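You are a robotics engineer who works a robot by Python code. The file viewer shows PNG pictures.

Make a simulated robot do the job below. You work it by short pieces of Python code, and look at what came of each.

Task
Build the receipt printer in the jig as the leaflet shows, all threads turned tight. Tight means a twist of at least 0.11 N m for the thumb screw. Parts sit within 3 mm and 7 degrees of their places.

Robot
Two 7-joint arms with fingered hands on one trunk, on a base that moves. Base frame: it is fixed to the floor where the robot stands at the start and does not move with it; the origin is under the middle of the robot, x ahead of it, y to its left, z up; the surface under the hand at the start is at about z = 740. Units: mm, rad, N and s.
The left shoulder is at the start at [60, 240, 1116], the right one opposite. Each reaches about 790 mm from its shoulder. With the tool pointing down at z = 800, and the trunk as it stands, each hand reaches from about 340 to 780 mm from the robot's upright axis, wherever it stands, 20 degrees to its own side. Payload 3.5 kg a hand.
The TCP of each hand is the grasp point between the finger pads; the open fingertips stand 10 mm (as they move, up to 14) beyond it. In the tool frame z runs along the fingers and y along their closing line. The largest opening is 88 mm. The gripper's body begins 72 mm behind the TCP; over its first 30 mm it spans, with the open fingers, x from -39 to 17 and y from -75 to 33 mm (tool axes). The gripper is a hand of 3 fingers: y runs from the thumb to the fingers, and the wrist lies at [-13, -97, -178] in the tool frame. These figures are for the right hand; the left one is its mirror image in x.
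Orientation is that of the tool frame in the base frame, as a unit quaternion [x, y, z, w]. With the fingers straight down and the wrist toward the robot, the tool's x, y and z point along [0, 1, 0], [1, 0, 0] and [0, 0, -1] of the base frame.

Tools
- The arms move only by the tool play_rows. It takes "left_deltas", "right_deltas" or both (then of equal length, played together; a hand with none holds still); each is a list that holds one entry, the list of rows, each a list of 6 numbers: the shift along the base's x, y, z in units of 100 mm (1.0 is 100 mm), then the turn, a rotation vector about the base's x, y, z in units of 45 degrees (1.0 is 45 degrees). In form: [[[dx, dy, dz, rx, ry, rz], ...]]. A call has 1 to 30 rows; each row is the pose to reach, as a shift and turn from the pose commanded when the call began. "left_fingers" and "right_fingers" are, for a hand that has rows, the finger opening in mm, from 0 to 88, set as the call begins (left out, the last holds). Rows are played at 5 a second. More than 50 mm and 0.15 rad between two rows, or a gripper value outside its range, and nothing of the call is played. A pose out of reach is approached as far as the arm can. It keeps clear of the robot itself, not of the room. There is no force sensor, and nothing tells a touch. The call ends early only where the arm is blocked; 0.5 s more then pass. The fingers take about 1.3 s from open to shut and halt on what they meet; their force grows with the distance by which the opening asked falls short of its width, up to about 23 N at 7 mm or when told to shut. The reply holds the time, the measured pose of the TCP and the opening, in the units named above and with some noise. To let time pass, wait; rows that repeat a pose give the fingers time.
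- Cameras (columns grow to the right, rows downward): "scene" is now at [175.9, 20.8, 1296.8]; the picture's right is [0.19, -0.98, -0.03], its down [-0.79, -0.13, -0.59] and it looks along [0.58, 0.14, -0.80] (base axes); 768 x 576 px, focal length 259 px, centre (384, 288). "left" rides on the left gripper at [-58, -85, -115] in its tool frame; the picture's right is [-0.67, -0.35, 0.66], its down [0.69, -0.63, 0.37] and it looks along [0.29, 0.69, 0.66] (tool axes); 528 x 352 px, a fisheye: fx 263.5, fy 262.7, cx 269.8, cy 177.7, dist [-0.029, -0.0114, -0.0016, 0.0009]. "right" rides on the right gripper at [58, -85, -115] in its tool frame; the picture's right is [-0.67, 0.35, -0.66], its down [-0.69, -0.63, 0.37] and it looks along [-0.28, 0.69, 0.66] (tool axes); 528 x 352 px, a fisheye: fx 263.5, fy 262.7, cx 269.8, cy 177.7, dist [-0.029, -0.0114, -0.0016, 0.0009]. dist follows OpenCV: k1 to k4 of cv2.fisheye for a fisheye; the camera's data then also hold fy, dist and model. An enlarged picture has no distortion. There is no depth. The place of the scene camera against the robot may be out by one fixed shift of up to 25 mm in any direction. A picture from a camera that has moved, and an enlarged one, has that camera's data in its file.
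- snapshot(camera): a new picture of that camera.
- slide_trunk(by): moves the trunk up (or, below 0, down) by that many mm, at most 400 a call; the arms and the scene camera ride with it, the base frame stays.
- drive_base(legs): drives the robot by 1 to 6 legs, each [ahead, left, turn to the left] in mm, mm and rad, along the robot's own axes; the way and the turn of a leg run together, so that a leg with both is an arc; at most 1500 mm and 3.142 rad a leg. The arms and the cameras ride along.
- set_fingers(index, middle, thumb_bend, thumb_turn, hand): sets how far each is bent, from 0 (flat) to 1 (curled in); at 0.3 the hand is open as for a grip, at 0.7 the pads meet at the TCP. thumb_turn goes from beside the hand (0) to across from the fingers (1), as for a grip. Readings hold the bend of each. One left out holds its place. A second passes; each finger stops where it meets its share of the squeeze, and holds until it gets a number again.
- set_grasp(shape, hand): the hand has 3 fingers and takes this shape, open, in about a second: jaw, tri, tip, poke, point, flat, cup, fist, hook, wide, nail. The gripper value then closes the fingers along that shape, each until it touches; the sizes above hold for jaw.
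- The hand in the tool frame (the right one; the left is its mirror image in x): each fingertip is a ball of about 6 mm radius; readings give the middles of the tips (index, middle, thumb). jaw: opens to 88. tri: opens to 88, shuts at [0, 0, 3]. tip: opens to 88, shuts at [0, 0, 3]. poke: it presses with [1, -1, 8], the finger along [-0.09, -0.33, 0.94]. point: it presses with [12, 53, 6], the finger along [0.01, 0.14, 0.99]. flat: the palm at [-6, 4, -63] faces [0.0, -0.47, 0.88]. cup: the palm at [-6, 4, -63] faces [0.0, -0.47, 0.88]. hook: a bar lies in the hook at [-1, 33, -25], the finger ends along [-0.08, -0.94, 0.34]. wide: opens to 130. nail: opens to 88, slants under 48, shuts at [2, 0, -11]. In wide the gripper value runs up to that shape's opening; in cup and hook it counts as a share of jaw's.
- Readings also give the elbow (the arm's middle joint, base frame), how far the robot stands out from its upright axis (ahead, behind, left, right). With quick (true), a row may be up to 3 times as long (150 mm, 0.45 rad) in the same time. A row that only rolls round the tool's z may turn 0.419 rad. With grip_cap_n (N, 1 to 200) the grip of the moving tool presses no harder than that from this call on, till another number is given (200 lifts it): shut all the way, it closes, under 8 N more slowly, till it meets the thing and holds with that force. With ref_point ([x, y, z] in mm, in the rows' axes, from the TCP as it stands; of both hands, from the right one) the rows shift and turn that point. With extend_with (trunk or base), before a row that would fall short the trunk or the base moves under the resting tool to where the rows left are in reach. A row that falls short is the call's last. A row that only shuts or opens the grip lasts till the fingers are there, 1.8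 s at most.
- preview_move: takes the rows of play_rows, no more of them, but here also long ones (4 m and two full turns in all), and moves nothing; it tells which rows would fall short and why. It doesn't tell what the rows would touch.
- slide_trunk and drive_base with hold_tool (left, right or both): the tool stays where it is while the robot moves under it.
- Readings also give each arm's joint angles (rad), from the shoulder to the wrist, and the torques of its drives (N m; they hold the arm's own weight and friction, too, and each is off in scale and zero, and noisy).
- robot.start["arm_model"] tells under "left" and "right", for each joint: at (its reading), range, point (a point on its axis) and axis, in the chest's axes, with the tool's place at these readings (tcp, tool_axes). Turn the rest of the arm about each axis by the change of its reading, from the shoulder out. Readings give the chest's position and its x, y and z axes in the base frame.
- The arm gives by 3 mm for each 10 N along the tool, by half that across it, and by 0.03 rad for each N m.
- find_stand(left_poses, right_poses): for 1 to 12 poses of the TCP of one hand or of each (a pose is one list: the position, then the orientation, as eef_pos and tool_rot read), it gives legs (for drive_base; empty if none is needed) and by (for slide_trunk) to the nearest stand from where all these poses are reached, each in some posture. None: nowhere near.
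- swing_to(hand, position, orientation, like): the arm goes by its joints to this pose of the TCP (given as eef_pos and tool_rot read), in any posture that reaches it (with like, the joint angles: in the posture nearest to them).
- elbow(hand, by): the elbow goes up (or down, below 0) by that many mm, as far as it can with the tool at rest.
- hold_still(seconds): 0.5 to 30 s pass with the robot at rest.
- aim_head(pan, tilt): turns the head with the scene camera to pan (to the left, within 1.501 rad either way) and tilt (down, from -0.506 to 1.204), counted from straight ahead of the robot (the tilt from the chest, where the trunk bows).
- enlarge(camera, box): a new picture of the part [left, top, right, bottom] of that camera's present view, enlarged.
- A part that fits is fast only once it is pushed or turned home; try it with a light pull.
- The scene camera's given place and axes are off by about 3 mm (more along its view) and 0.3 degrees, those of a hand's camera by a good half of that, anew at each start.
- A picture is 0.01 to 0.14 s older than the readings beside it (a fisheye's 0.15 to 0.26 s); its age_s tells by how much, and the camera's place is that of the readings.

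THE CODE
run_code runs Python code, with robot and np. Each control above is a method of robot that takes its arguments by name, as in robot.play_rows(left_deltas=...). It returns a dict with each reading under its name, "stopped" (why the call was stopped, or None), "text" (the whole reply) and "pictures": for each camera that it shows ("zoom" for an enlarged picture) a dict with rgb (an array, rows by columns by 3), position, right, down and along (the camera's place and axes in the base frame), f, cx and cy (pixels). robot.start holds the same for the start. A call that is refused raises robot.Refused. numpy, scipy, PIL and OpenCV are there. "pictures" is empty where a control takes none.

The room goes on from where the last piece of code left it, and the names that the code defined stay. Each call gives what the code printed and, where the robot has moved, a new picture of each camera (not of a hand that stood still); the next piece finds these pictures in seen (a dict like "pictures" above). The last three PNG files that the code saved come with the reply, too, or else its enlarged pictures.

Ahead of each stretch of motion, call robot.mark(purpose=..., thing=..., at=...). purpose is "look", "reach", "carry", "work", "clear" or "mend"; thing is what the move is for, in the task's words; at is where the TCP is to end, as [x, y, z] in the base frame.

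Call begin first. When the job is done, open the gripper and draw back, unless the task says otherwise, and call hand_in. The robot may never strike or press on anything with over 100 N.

Request:
begin()

```text
The code runs in /workdir/runs/start0.
clock: 0.0
left_eef_pos: [414.5, 378.2, 1047.7]
left_tool_rot: [0.707, 0.707, -0.001, 0.001]
left_opening: 87.6
left_shape: jaw
left_bend: [0.3, 0.3, 0.3, 0.97]
left_fingertips: [[-4.3, 49.3, 2.6], [8.7, 49.5, 2.8], [-0.1, -50.1, 0.3]]
left_joint angles: [-0.033, 1.62, 0.593, 2.211, 1.923, -1.602, 1.155]
left_joint torques: [4.02, 8.97, 5.3, -0.78, -0.26, 0.06, 0.06]
left_elbow: [87.9, 542.0, 1140.5]
right_eef_pos: [467.3, -28.1, 992.8]
right_tool_rot: [0.708, 0.706, -0.001, 0.0]
right_opening: 87.3
right_shape: jaw
right_bend: [0.3, 0.3, 0.3, 0.97]
right_fingertips: [[4.7, 48.3, 2.0], [-8.6, 49.6, 2.6], [-0.1, -49.9, 1.4]]
right_joint angles: [2.325, 0.782, -1.908, 2.094, -2.211, 1.278, -1.602]
right_joint torques: [12.03, 2.86, 5.33, -2.69, -0.33, 0.16, -0.22]
right_elbow: [323.6, -287.0, 1314.7]
trunk travel left (down, up): [-200.0, 255.0]
robot x, y, heading: [-2.4, 1.7, -0.002]
stands out: [531.0, 230.0, 609.0, 354.0]
chest position: [24.7, 1.1, 1122.6]
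chest axes: [[0.9848, -0.0002, -0.1735], [0.0, 1.0, -0.0014], [0.1735, 0.0014, 0.9848]]
head pan, tilt: [0.19, 0.764]
at 0 s; pictures: scene, right, left
```

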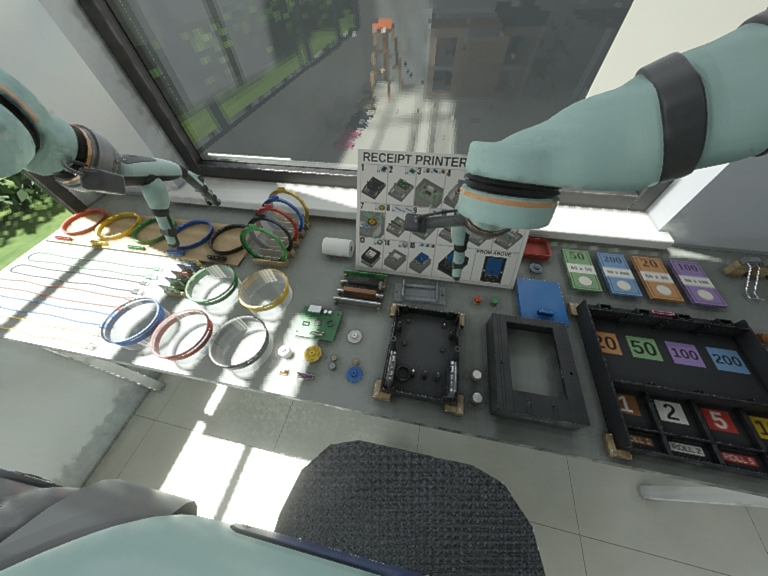

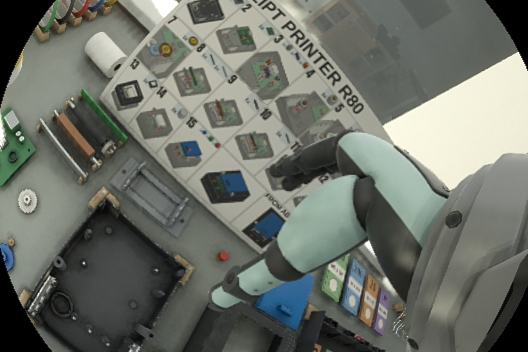

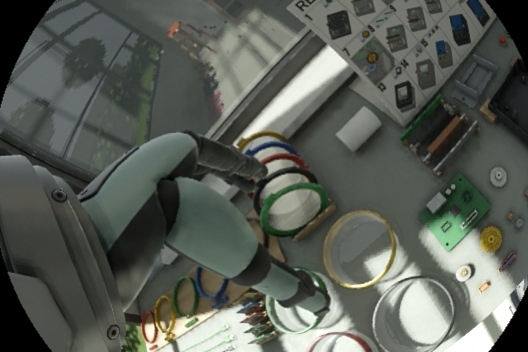

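```python
print(robot.start.keys())
print(robot.start['arm_model'])
from PIL import Image
def zoom(cam, box, name):
    r = robot.enlarge(camera=cam, box=box)
    p = r['pictures']['zoom']
    Image.fromarray(p['rgb']).save(name+'.png')
    return p
z1 = zoom('scene',[350,140,540,290],'z1')
print({k:(v if k!='rgb' else v.shape) for k,v in z1.items()})
z2 = zoom('scene',[260,260,440,400],'z2')
z3 = zoom('scene',[400,230,610,430],'z3')
print({k:{kk:(vv if kk!='rgb' else vv.shape) for kk,vv in v.items()} for k,v in robot.start['pictures'].items()})
```

```text
dict_keys(['stopped', 'text', 'clock', 'left_eef_pos', 'left_tool_rot', 'left_opening', 'left_shape', 'left_bend', 'left_fingertips', 'left_joint angles', 'left_joint torques', 'left_elbow', 'right_eef_pos', 'right_tool_rot', 'right_opening', 'right_shape', 'right_bend', 'right_fingertips', 'right_joint angles', 'right_joint torques', 'right_elbow', 'trunk travel left (down, up)', 'robot x, y, heading', 'stands out', 'chest position', 'chest axes', 'head pan, tilt', 'pictures', 'arm_model'])
{'left': {'at': [-0.03351, 1.61879, 0.59411, 2.21063, 1.92265, -1.60204, 1.15506], 'range': [[-1.15192, 2.96706], [-0.40143, 2.56563], [-2.56563, 2.56563], [0.03491, 2.51327], [-2.86234, 2.86234], [-2.86234, 2.86234], [-3.00197, 3.00197]], 'point': [[36.7, 171.5, 1.0], [36.0, 238.8, 1.1], [35.2, 329.1, 5.6], [57.8, 539.0, 31.5], [134.6, 505.9, 78.4], [267.4, 387.0, 156.0], [307.7, 387.1, 118.6]], 'axis': [[0.001, -0.9549, -0.2968], [0.9995, 0.0102, -0.0292], [0.0087, -0.9987, -0.0495], [0.535, 0.0464, -0.8436], [-0.683, 0.6116, -0.3994], [-0.9056, -0.35, -0.2397], [-0.732, -0.0017, 0.6813]], 'slides': [False, False, False, False, False, False, False], 'tcp': [393.8, 374.7, -2.2], 'tool_axes': [[-0.0008, 1.0, 0.0017], [0.9846, 0.0005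, 0.1746], [0.1746, 0.0018, -0.9846]]}, 'right': {'at': [2.3253, 0.78156, -1.90799, 2.09387, -2.21186, 1.27828, -1.60239], 'range': [[-1.15192, 2.96706], [-0.40143, 2.56563], [-2.56563, 2.56563], [0.03491, 2.51327], [-2.86234, 2.86234], [-2.86234, 2.86234], [-3.00197, 3.00197]], 'point': [[36.8, -174.6, 0.6], [51.2, -232.1, 32.6], [109.4, -255.9, 97.5], [260.8, -288.0, 243.4], [298.6, -206.0, 210.9], [328.0, -42.9, 109.3], [368.3, -42.9, 71.9]], 'axis': [[-0.0006, -0.9557, 0.2942], [0.6869, -0.2142, -0.6945], [0.6438, -0.264, 0.7182], [-0.5367, 0.5132, 0.6697], [0.1509, 0.8393, -0.5223], [-0.2228, 0.0297, -0.9744], [0.7325, 0.0003, -0.6808]], 'slides': [False, False, False, False, False, False, False], 'tcp': [454.5, -30.0, -48.7], 'tool_axes': [[0.0015, 1.0, 0.002], [0.9845, -0.0018, 0.1753], [0.1753, 0.0017, -0.9845]]}}
{'position': array([ 175.9,   20.8, 1296.8]), 'right': array([ 0.1865, -0.982 , -0.0315]), 'down': array([-0.7942, -0.1318, -0.5931]), 'along': array([ 0.5783,  0.1356, -0.8045]), 'f': 994.7, 'cx': 149.8, 'cy': 568.3, 'age_s': 0.024, 'rgb': (576, 768, 3)}
{'scene': {'position': array([ 175.9,   20.8, 1296.8]), 'right': array([ 0.1865, -0.982 , -0.0315]), 'down': array([-0.7942, -0.1318, -0.5931]), 'along': array([ 0.5783,  0.1356, -0.8045]), 'f': 259.0, 'cx': 384.0, 'cy': 288.0, 'age_s': 0.024, 'rgb': (576, 768, 3)}, 'right': {'position': array([ 382.9,   30.7, 1107.6]), 'right': array([ 0.3487, -0.6695,  0.6559]), 'down': array([-0.6308, -0.6853, -0.3641]), 'along': array([ 0.6932, -0.2867, -0.6612]), 'f': 263.5, 'cx': 269.8, 'cy': 177.7, 'fy': 262.7, 'dist': array([-0.029 , -0.0114, -0.0016,  0.0009]), 'model': 'fisheye', 'age_s': 0.233, 'rgb': (352, 528, 3)}, 'left': {'position': array([ 332.5,  319.1, 1162.8]), 'right': array([-0.3491, -0.6707, -0.6544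]), 'down': array([-0.6311,  0.6845, -0.3648]), 'along': array([ 0.6927,  0.2857, -0.6623]), 'f': 263.5, 'cx': 269.8, 'cy': 177.7, 'fy': 262.7, 'dist': array([-0.029 , -0.0114, -0.0016,  0.0009]), 'model': 'fisheye', 'age_s': 0.221, 'rgb': (352, 528, 3)}}
at 0 s; pictures: z1.png, z2.png, z3.png
```

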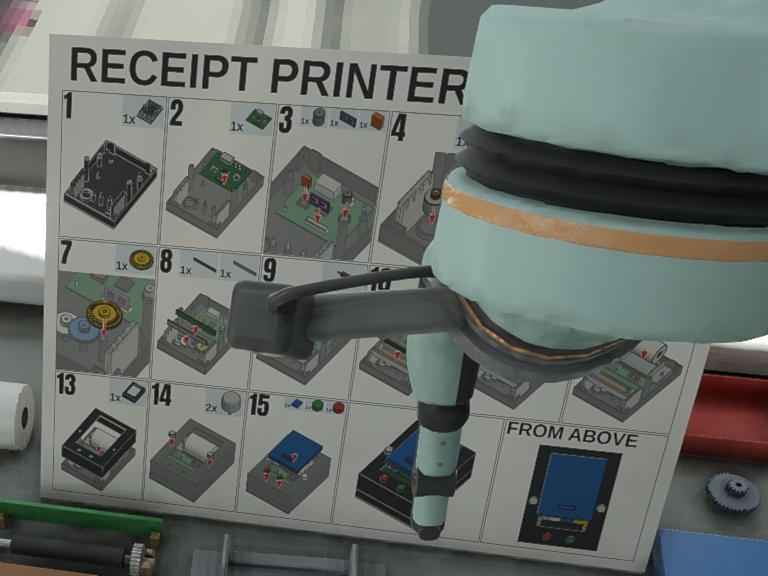

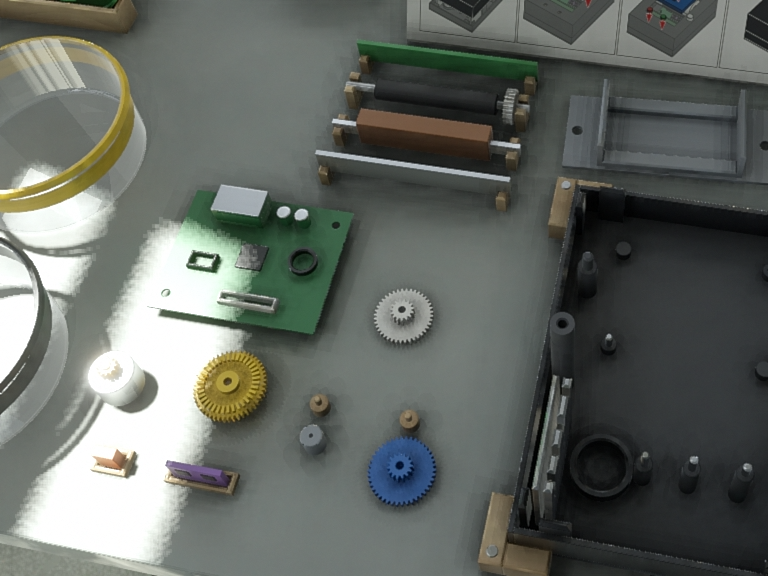

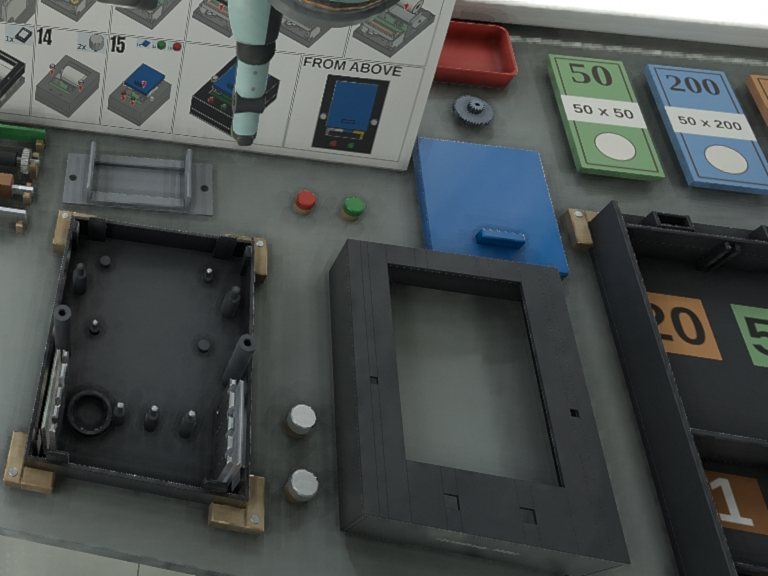

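```python
a=zoom('scene',[358,158,428,210],'z1')
a=zoom('right',[180,0,340,130],'z2')
a=zoom('right',[200,80,360,200],'z3')
```

```text
at 0 s; pictures: z1.png, z2.png, z3.png
```

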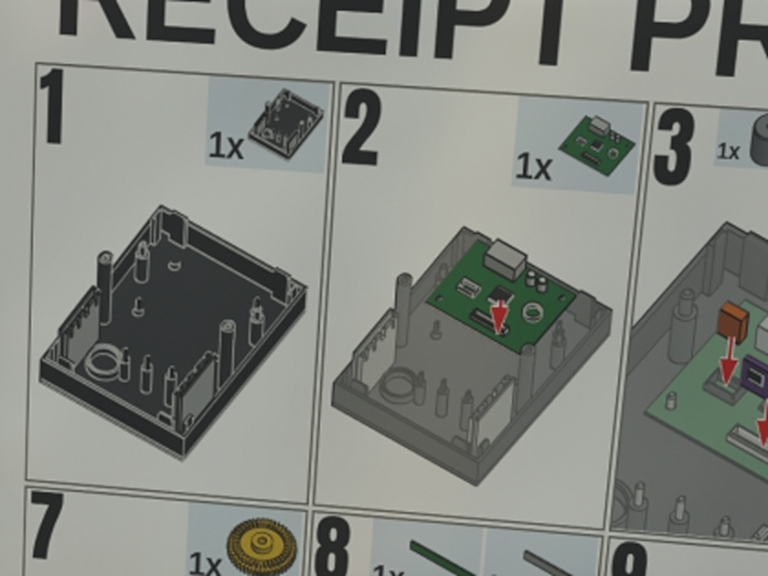

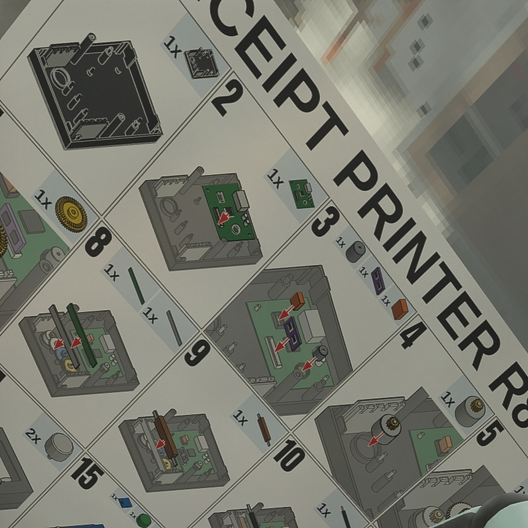

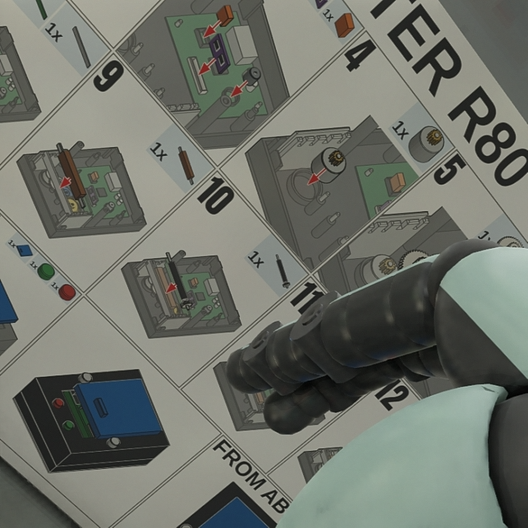

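```python
a=zoom('scene',[408,165,468,215],'z1')
a=zoom('scene',[355,203,425,243],'z2')
a=zoom('left',[290,0,500,120],'z3')
```

```text
at 0 s; pictures: z1.png, z2.png, z3.png
```

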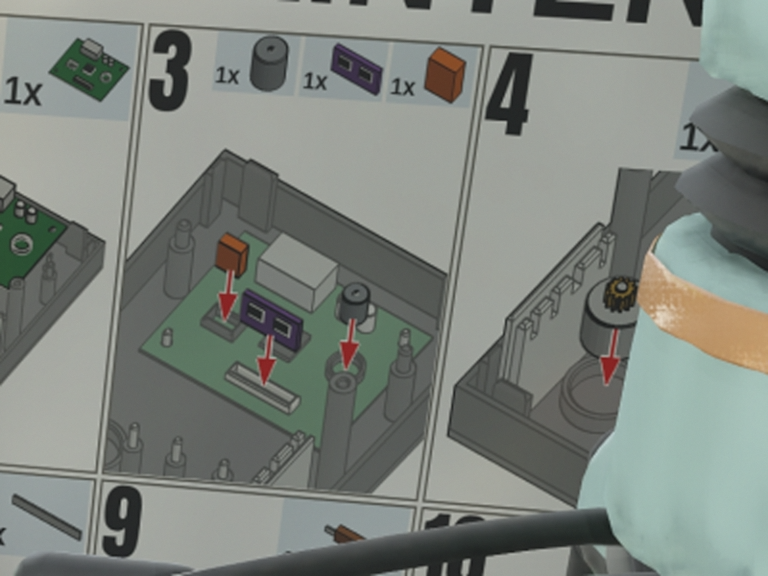

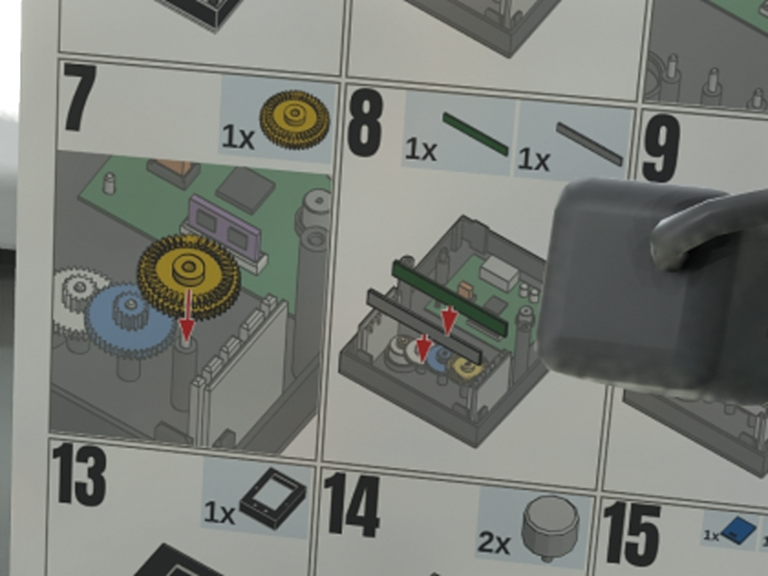

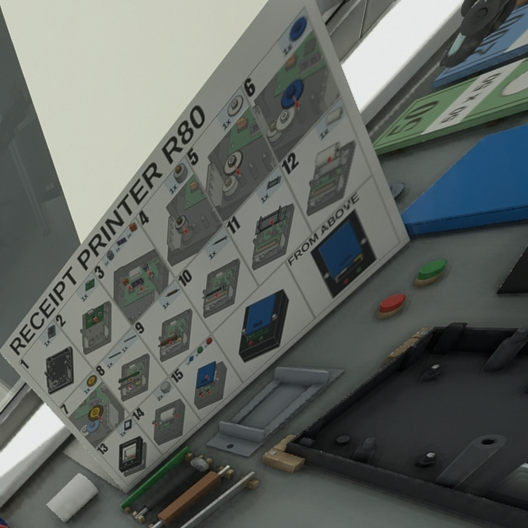

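```python
a=zoom('left',[385,0,445,40],'z1')
print({k:(v if k!='rgb' else v.shape) for k,v in a.items()})
a=zoom('scene',[355,233,435,283],'z2')
a=zoom('scene',[435,233,520,293],'z3')
```

```text
{'position': array([ 332.5,  319.1, 1162.8]), 'right': array([-0.3491, -0.6707, -0.6544]), 'down': array([-0.6311,  0.6845, -0.3648]), 'along': array([ 0.6927,  0.2857, -0.6623]), 'f': 996.3, 'cx': -531.3, 'cy': 1121.1, 'age_s': 0.221, 'rgb': (528, 528, 3)}
at 0 s; pictures: z1.png, z2.png, z3.png
```

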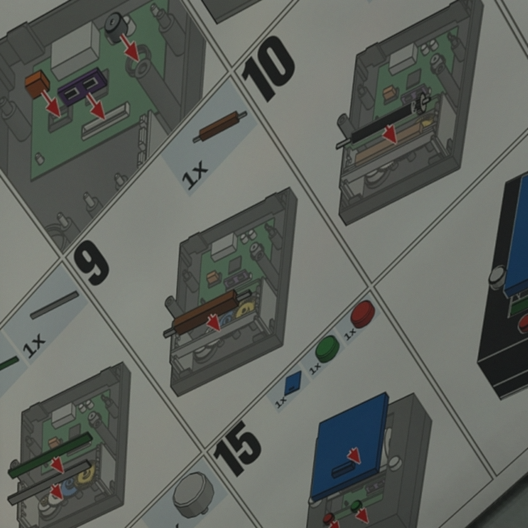

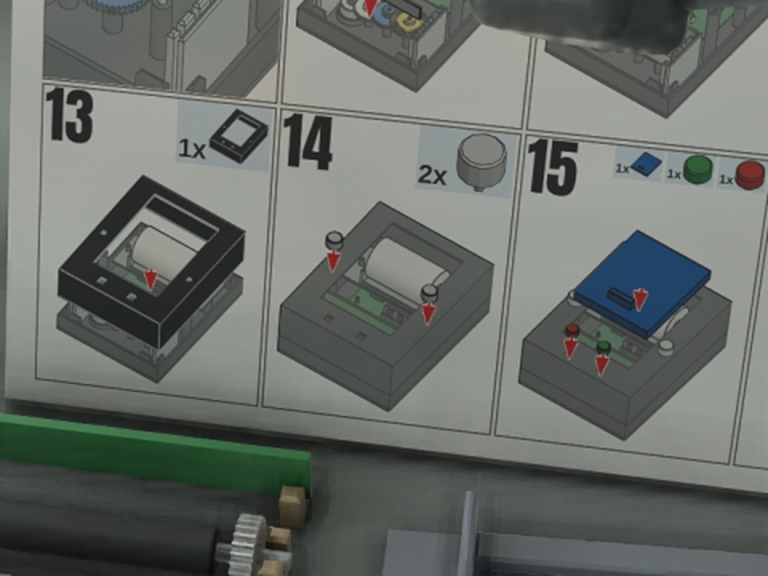

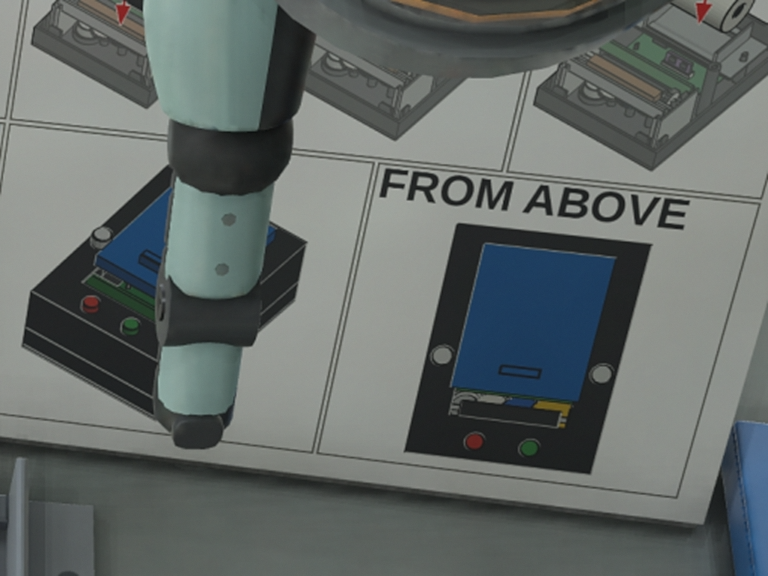

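```python
a=zoom('left',[400,0,490,4],'z1')
print({k:(v if k!='rgb' else v.shape) for k,v in a.items()})
a=zoom('left',[380,0,470,30],'z2')
```

```text
{'position': array([ 332.5,  319.1, 1162.8]), 'right': array([-0.3491, -0.6707, -0.6544]), 'down': array([-0.6311,  0.6845, -0.3648]), 'along': array([ 0.6927,  0.2857, -0.6623]), 'f': 360.4, 'cx': -245.0, 'cy': 772.7, 'age_s': 0.221, 'rgb': (528, 528, 3)}
at 0 s; pictures: z1.png, z2.png
```

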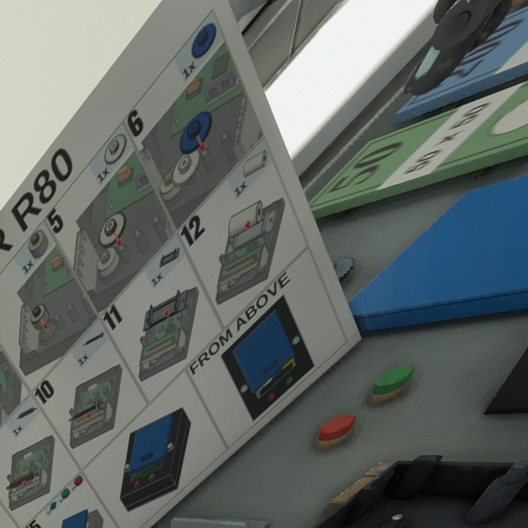

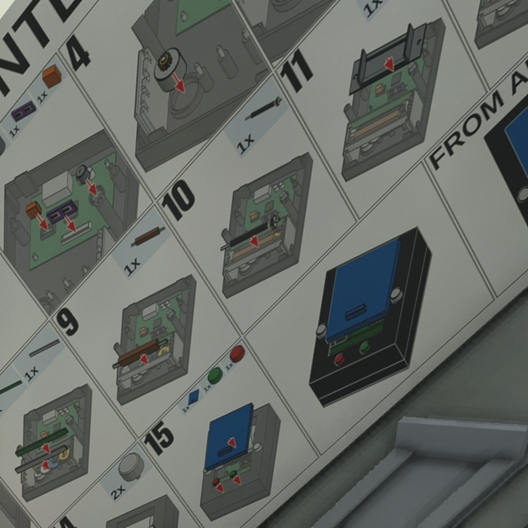

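```python
open('/workdir/runs/start0/lib.py','w').write('''
import numpy as np, cv2
from PIL import Image, ImageDraw
from scipy.spatial.transform import Rotation as Rot
def axes(p): return np.array([p['right'],p['down'],p['along']],float)
def ray(p,u,v):
    A=axes(p)
    if p.get('model')=='fisheye':
        x=(u-p['cx'])/p['f']; y=(v-p['cy'])/p['fy']
        td=np.hypot(x,y); k=p['dist']; t=td
        for i in range(30):
            t=td/(1+k[0]*t**2+k[1]*t**4+k[2]*t**6+k[3]*t**8)
        d=np.array([np.sin(t)*x/max(td,1e-9),np.sin(t)*y/max(td,1e-9),np.cos(t)])
    else:
        d=np.array([(u-p['cx'])/p['f'],(v-p['cy'])/p['f'],1.0])
    d=np.linalg.solve(A,d); return d/np.linalg.norm(d)
def proj(p,X):
    X=np.asarray(X,float); c=(X-np.asarray(p['position']))@axes(p).T
    if p.get('model')=='fisheye':
        r=np.hypot(c[...,0],c[...,1]); t=np.arctan2(r,c[...,2]); k=p['dist']
        td=t*(1+k[0]*t**2+k[1]*t**4+k[2]*t**6+k[3]*t**8); s=td/np.maximum(r,1e-9)
        return np.stack([p['cx']+p['f']*s*c[...,0],p['cy']+p['fy']*s*c[...,1]],-1)
    return np.stack([p['cx']+p['f']*c[...,0]/c[...,2],p['cy']+p['f']*c[...,1]/c[...,2]],-1)
def onz(p,u,v,z):
    d=ray(p,u,v); o=np.asarray(p['position'],float); return o+d*(z-o[2])/d[2]
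def tri(obs):
    A=np.zeros((3,3)); b=np.zeros(3); L=[]
    for p,u,v in obs:
        d=ray(p,u,v); o=np.asarray(p['position'],float); M=np.eye(3)-np.outer(d,d); A+=M; b+=M@o; L.append((M,o))
    X=np.linalg.solve(A,b)
    return X,[round(float(np.linalg.norm(M@(X-o))),2) for M,o in L]
def ortho(p,x0,x1,y0,y1,z,s=5):
    # top view: up = +x, left = +y
    H=int((x1-x0)*s); W=int((y1-y0)*s)
    xs=x1-(np.arange(H)+0.5)/s; ys=y1-(np.arange(W)+0.5)/s
    X=np.stack(np.broadcast_arrays(xs[:,None],ys[None,:],np.full((H,W),float(z))),-1)
    uv=proj(p,X).astype(np.float32)
    return cv2.remap(p['rgb'],uv[...,0]-0.0,uv[...,1]-0.0,cv2.INTER_CUBIC)
def gridded(im,x0,x1,y0,y1,s=5,step=10):
    I=Image.fromarray(im).convert('RGBA'); O=Image.new('RGBA',I.size,(0,0,0,0)); d=ImageDraw.Draw(O)
    for x in np.arange(np.ceil(x0/step)*step,x1,step):
        r=(x1-x)*s; d.line([(0,r),(I.size[0],r)],fill=(255,255,0,60)); d.text((1,r),'%d'%x,fill=(255,255,0,255))
    for y in np.arange(np.ceil(y0/step)*step,y1,step):
        c=(y1-y)*s; d.line([(c,0),(c,I.size[1])],fill=(255,255,0,60)); d.text((c+1,1),'%d'%y,fill=(255,255,0,255))
    return np.array(Image.alpha_composite(I,O).convert('RGB'))
def gam(im,g=0.6): return (255*(im/255.0)**g).astype(np.uint8)
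def save(im,name): Image.fromarray(im).save(name+'.png')
''')
exec(open('/workdir/runs/start0/lib.py').read())
def zoom(cam, box, name=None, g=1.0):
    p = robot.enlarge(camera=cam, box=[float(b) for b in box])['pictures']['zoom']
    if name: save(gam(p['rgb'],g),name)
    return p
S1=zoom('scene',[270,330,370,405],'z1',0.8)
S2=zoom('scene',[365,295,485,415],'z2',0.6)
S3=zoom('scene',[285,262,395,345],'z3',0.8)
```

```text
at 0 s; pictures: z1.png, z2.png, z3.png
```

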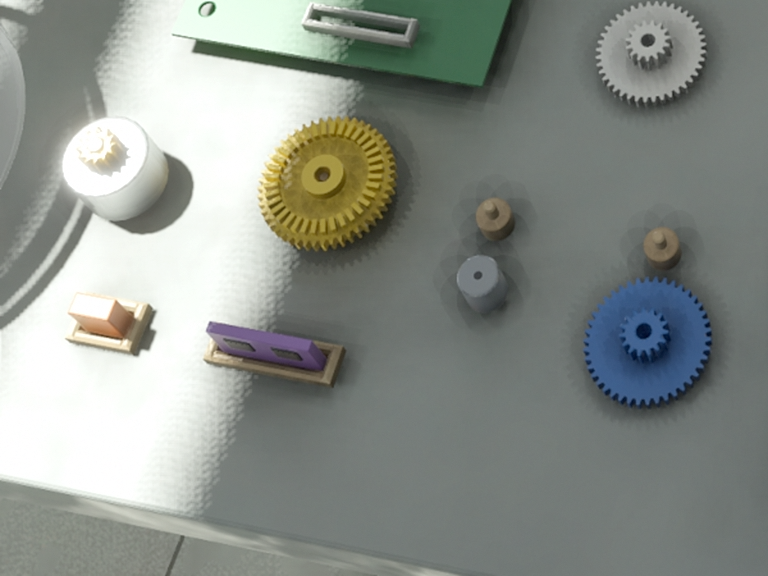

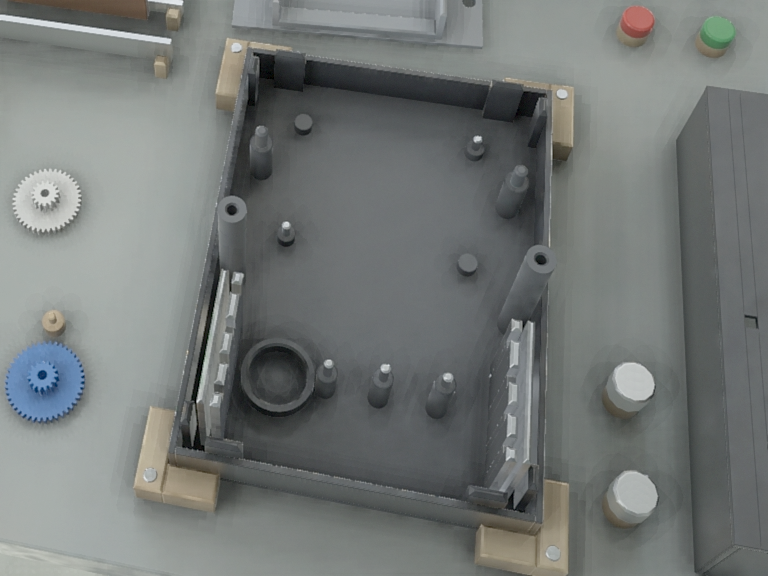

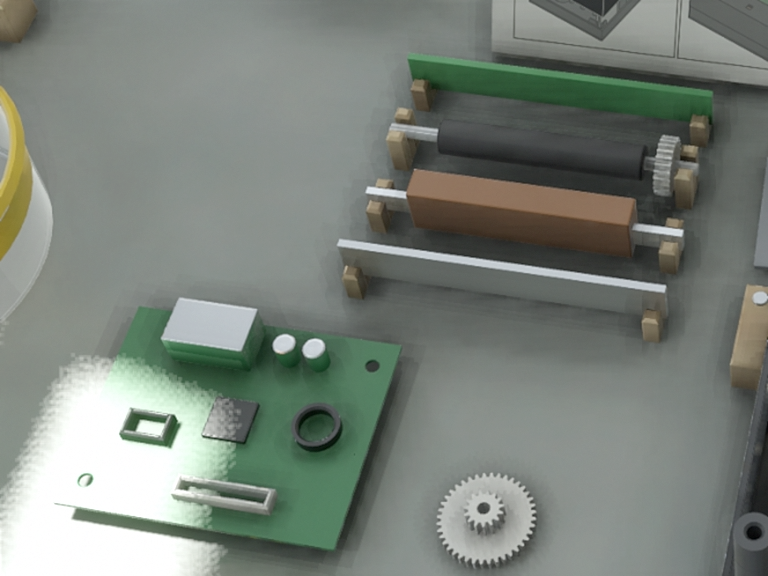

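```python
R1=zoom('right',[20,180,200,352],'z1',0.6)
L1=zoom('left',[400,150,528,310],'z2',0.8)
R2=zoom('right',[0,70,150,220],'z3',0.7)
for p in (R1,L1,R2): print(p['f'],p['cx'],p['cy'],p['rgb'].shape)
```

```text
247.2 530.0 -2.3 (528, 528, 3)
227.3 40.5 40.5 (528, 528, 3)
216.0 463.0 463.0 (528, 528, 3)
at 0 s; pictures: z1.png, z2.png, z3.png
```

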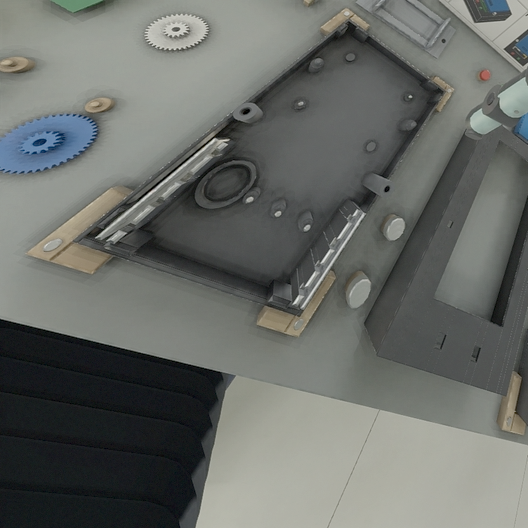

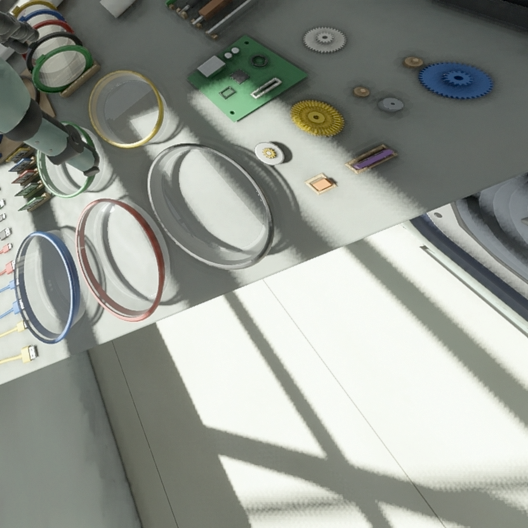

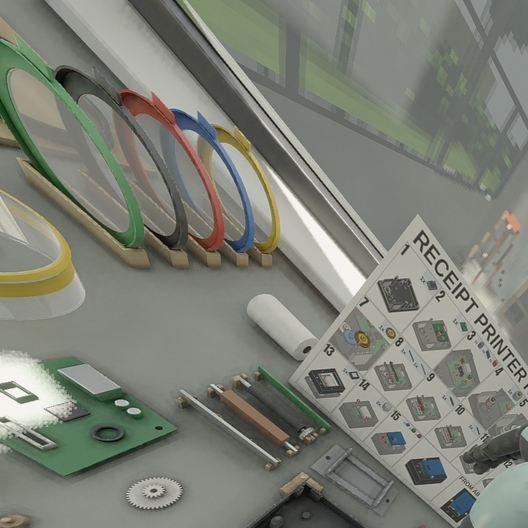

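```python
SHIFT=np.zeros(3)
def fix(p,cam):
    p=dict(p)
    if cam=='scene': p['position']=np.asarray(p['position'],float)+SHIFT
    return p
def snap(cam):
    r=robot.snapshot(camera=cam); return fix(r['pictures'][cam],cam)
def zoom(cam, box, name=None, g=1.0):
    p = fix(robot.enlarge(camera=cam, box=[float(b) for b in box])['pictures']['zoom'],cam)
    if name: save(gam(p['rgb'],g),name)
    return p
def zat(cam,X,r,P=None,rz=0):
    P=P or snap(cam)
    X=np.asarray(X,float)
    pts=np.array([X+[a*r,b*r,c*rz] for a in(-1,1) for b in (-1,1) for c in(-1,1)])
    uv=proj(P,pts); H,W=P['rgb'].shape[:2]
    lo=uv.min(0); hi=uv.max(0)
    if cam!='scene':
        c=(lo+hi)/2; h=(hi-lo)/2*0.75; lo=c-h; hi=c+h
    lo=np.clip(lo,0,[W-4,H-4]); hi=np.clip(hi,lo+4,[W,H])
    return zoom(cam,[lo[0],lo[1],hi[0],hi[1]])
def top(cam,x,y,z,r,s=None,P=None,g=0.7,grid=10):
    s=s or 380/r
    p=zat(cam,[x,y,z],r,P)
    im=gam(ortho(p,x-r,x+r,y-r,y+r,z,s),g)
    if grid: im=gridded(im,x-r,x+r,y-r,y+r,s,grid)
    return im,p
PS,PL,PR=snap('scene'),snap('left'),snap('right')
for n,(u,v) in dict(pcb=(320,323),white=(354,337),blue=(354,374),housing=(425,352),motor=(285,352),cover=(538,370)).items():
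    print(n,onz(PS,u,v,745).round(1))
print(onz(PR,28,201,745),onz(PL,499,176,745))
```

```text
pcb [443.3 247.6 745. ]
white [421.5 156.4 745. ]
blue [337.9 134.5 745. ]
housing [413.4  -9.4 745. ]
motor [358.5 301.9 745. ]
cover [ 414.8 -246.6  745. ]
[408.22694546 155.91547836 745.        ] [406.02275555 160.37339188 745.        ]
at 0 s; pictures: none, as the robot has not moved
```

```python
def multi(cams,x,y,z,r,name,s=None,g=0.7,grid=10):
    ims=[];ps=[]
    for c in cams:
        im,p=top(c,x,y,z,r,s=s or 250/r,g=g,grid=grid); ims.append(im); ps.append(p)
    save(np.hstack(ims),name); return ps
multi(['scene','left','right'],375,165,745,70,'z1')
multi(['scene','left','right'],430,245,745,70,'z2')
multi(['scene','right'],405,-5,750,115,'z3',s=3.4,g=0.55)
```

```text
at 0 s; pictures: z1.png, z2.png, z3.png
```

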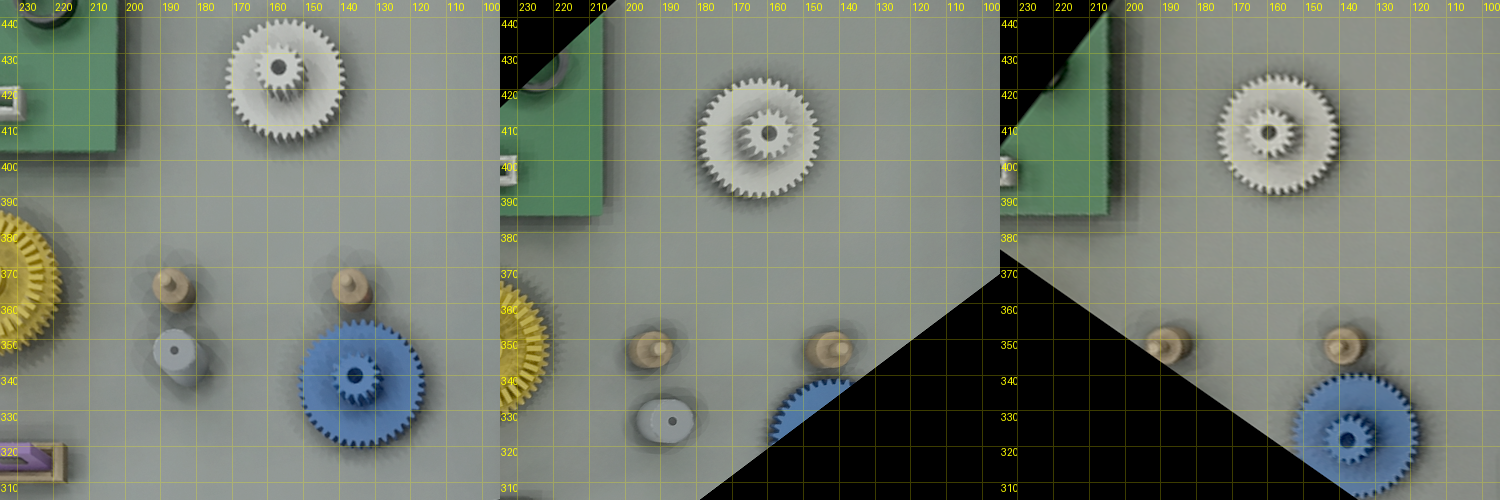

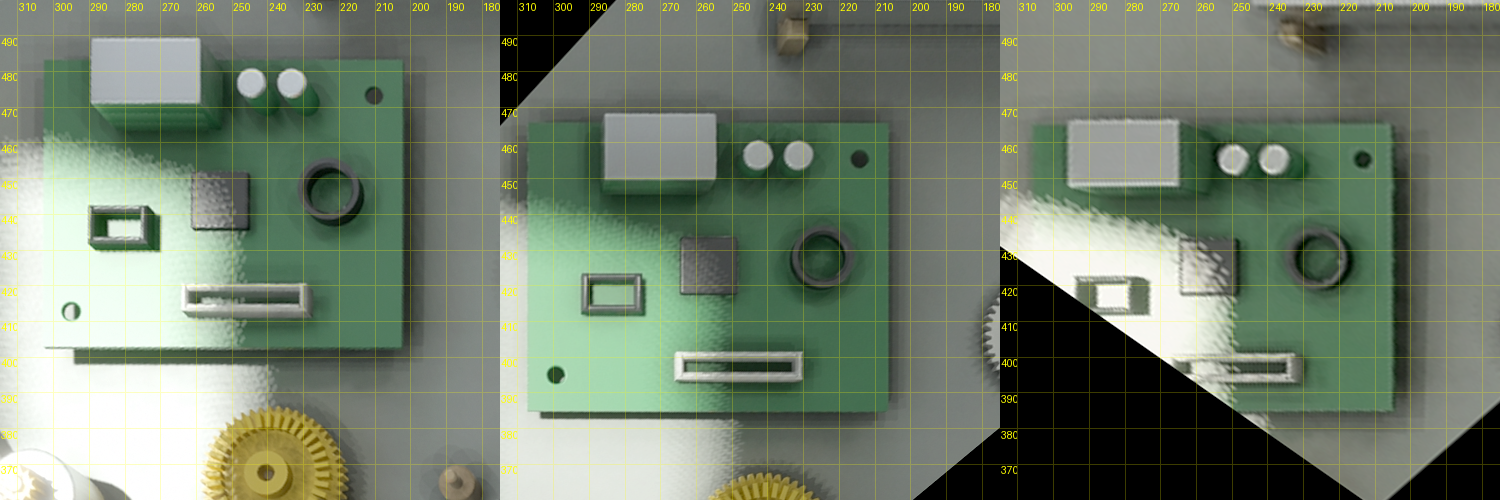

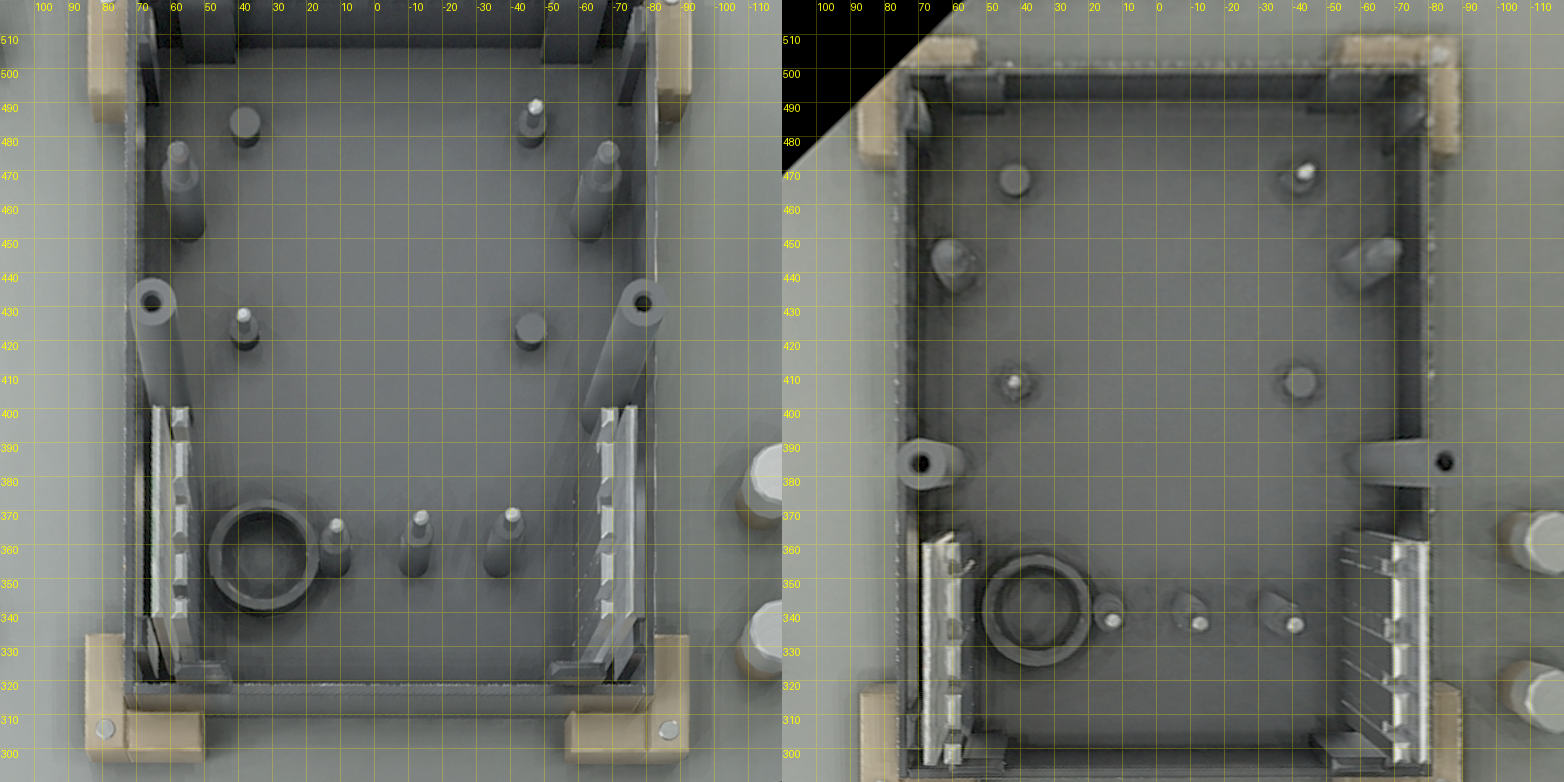

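```python
from scipy.optimize import least_squares
C0={'s':np.array(PS['position']),'l':np.array(PL['position']),'r':np.array(PR['position'])}
def o2w(c,r,x1,y1,s,z): return np.array([x1-(r+0.5)/s,y1-(c+0.5)/s,z])
F={}
s=250/70
def add(n,x1,y1,s,z,**k): F[n]={c:o2w(v[0],v[1],x1,y1,s,z) for c,v in k.items()}
add('white',445,235,s,745,s_=(278.5,67.5),l=(269,133),r=(268.5,132))
add('blue',445,235,s,745,s_=(354.5,375.5),r=(347.5,440))
add('buzz',445,235,s,745,s_=(174,350),l=(172.5,421))
add('pcbh1',500,315,s,745,s_=(374,95),l=(359.5,159),r=(363,159))
add('pcbh2',500,315,s,745,s_=(71,311),l=(56,374.5))
add('pcbc',500,315,s,745,s_=(402,347),l=(389,411),r=(393,410))
add('cap1',500,315,s,745,s_=(251,82),l=(258,155),r=(233,158))
add('cap2',500,315,s,745,s_=(292,82),l=(298,155),r=(273,158))
add('postL',520,110,3.4,750,s_=(152,302),r=(139.5,463))
add('postR',520,110,3.4,750,s_=(643.5,302),r=(663,461))
add('pinL',520,110,3.4,750,s_=(244,314),r=(232.5,381))
add('pinR',520,110,3.4,750,s_=(536,106),r=(524,171))
add('ax1',520,110,3.4,750,s_=(337,524),r=(331,620))
add('ax2',520,110,3.4,750,s_=(421,517),r=(418,623))
add('ax3',520,110,3.4,750,s_=(513,514),r=(513,625))
add('bossL',520,110,3.4,750,s_=(245,123),r=(233,180))
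add('bossR',520,110,3.4,750,s_=(531,328),r=(518,382))
def solveF(sh):
    out={};res=[]
    for n,f in F.items():
        A=np.zeros((3,3));b=np.zeros(3);L=[]
        for c,w in f.items():
            c=c[0]; d=w-C0[c]; d/=np.linalg.norm(d); o=C0[c]+(sh if c=='s' else 0)
            M=np.eye(3)-np.outer(d,d);A+=M;b+=M@o;L.append((M,o))
        X=np.linalg.solve(A,b);out[n]=X
        for M,o in L: res+=list(M@(X-o))
    return out,np.array(res)
r=least_squares(lambda sh:solveF(sh)[1],np.zeros(3))
print(r.x, np.abs(r.fun).max(), np.sqrt(np.diag(np.linalg.inv(r.jac.T@r.jac)))*0.3)
for n,X in solveF(r.x)[0].items(): print(n,X.round(1))
```

```text
[-18.49889215   2.90996863   0.26818095] 0.4252607686591133 [0.28135787 0.12725909 0.5208481 ]
white [407.7 159.7 745.1]
blue [321.5 138.4 743.9]
buzz [327.1 187.9 749.2]
pcbh1 [455.7 213.8 743.6]
pcbh2 [395.3 299.1 742.9]
pcbc [385.  205.6 743.5]
cap1 [453.8 244.2 753.7]
cap2 [453.9 233.2 753.7]
postL [383.6  62.6 812.3]
postR [384.  -65.3 811.3]
pinL [407.6  41.1 753.4]
pinR [469.3 -44.3 751.5]
ax1 [340.1  13.8 770.8]
ax2 [340.1  -9.6 776.7]
ax3 [339.9 -35.  779.6]
bossL [468.   41.2 745.2]
bossR [408.  -44.1 743.2]
at 0 s; pictures: none, as the robot has not moved
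```

```python
SHIFT=np.array([-18.5,2.9,0.3])
PS=snap('scene')
multi(['scene','left','right'],335,185,740,28,'z1',grid=5)
multi(['scene','left'],310,275,740,45,'z2',s=8,grid=5,g=1.2)
multi(['scene','left'],345,270,740,45,'z3',s=8,grid=5,g=1.2)
```

```text
at 0 s; pictures: z1.png, z2.png, z3.png
```

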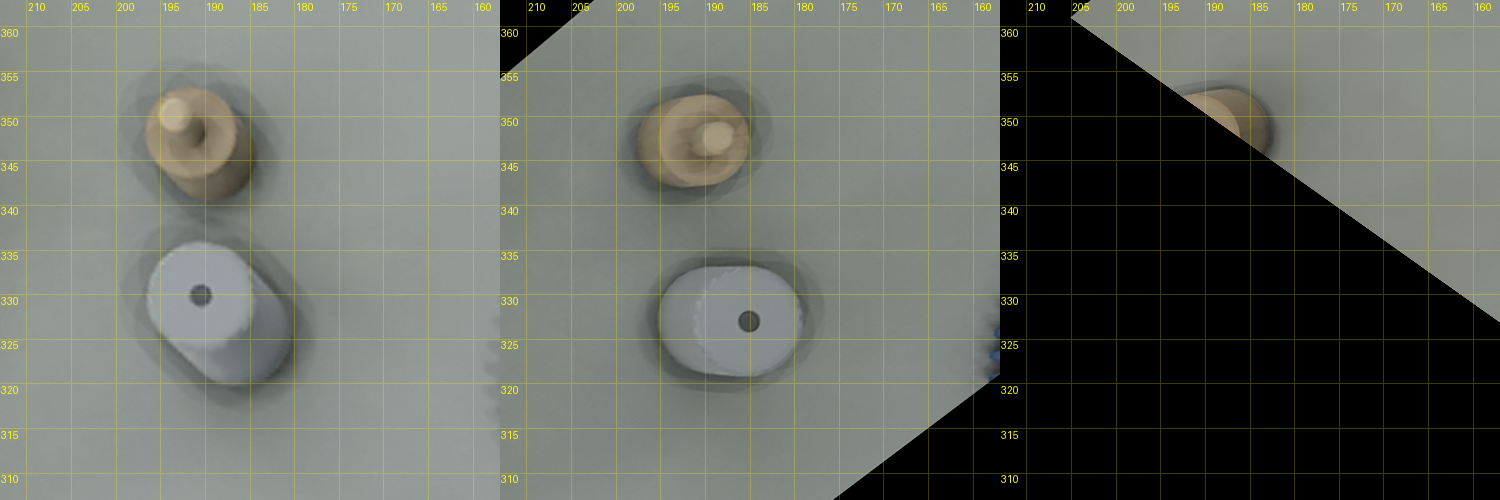

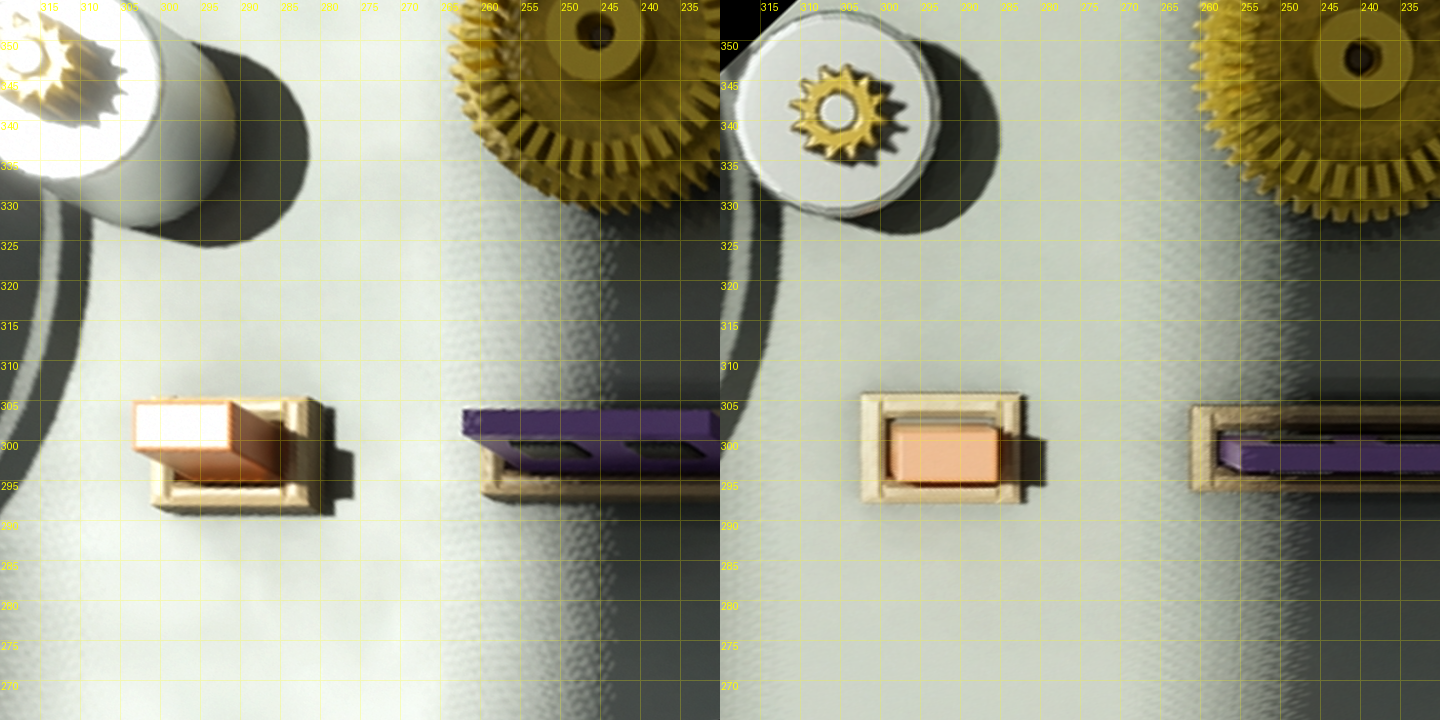

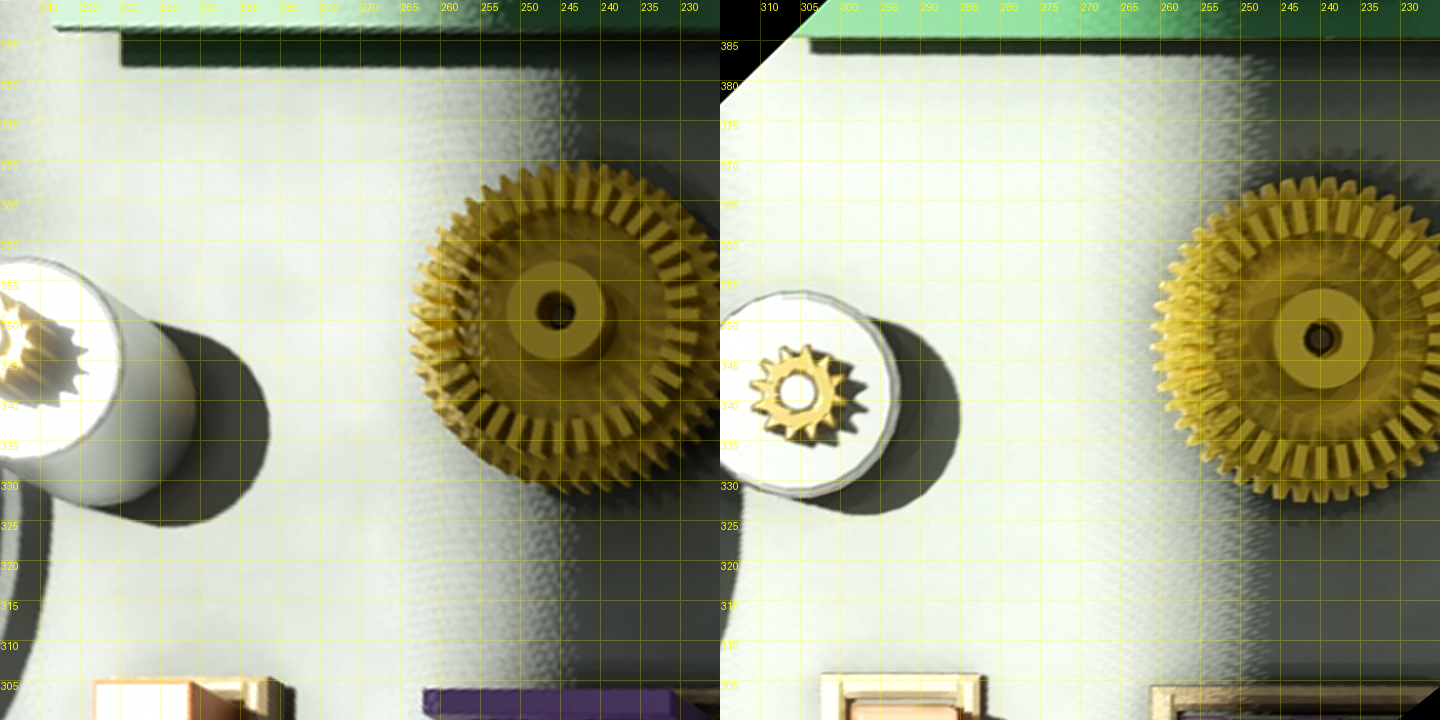

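```python
multi(['scene','left','right'],525,165,750,80,'z1',s=3.3)
multi(['scene','left','right'],540,10,745,80,'z2',s=3.3)
print(onz(PS,338,247,755))
multi(['scene','left','right'],640,265,755,60,'z3',s=4)
```

```text
[673.27865555 278.13837659 755.        ]
at 0 s; pictures: z1.png, z2.png, z3.png
```

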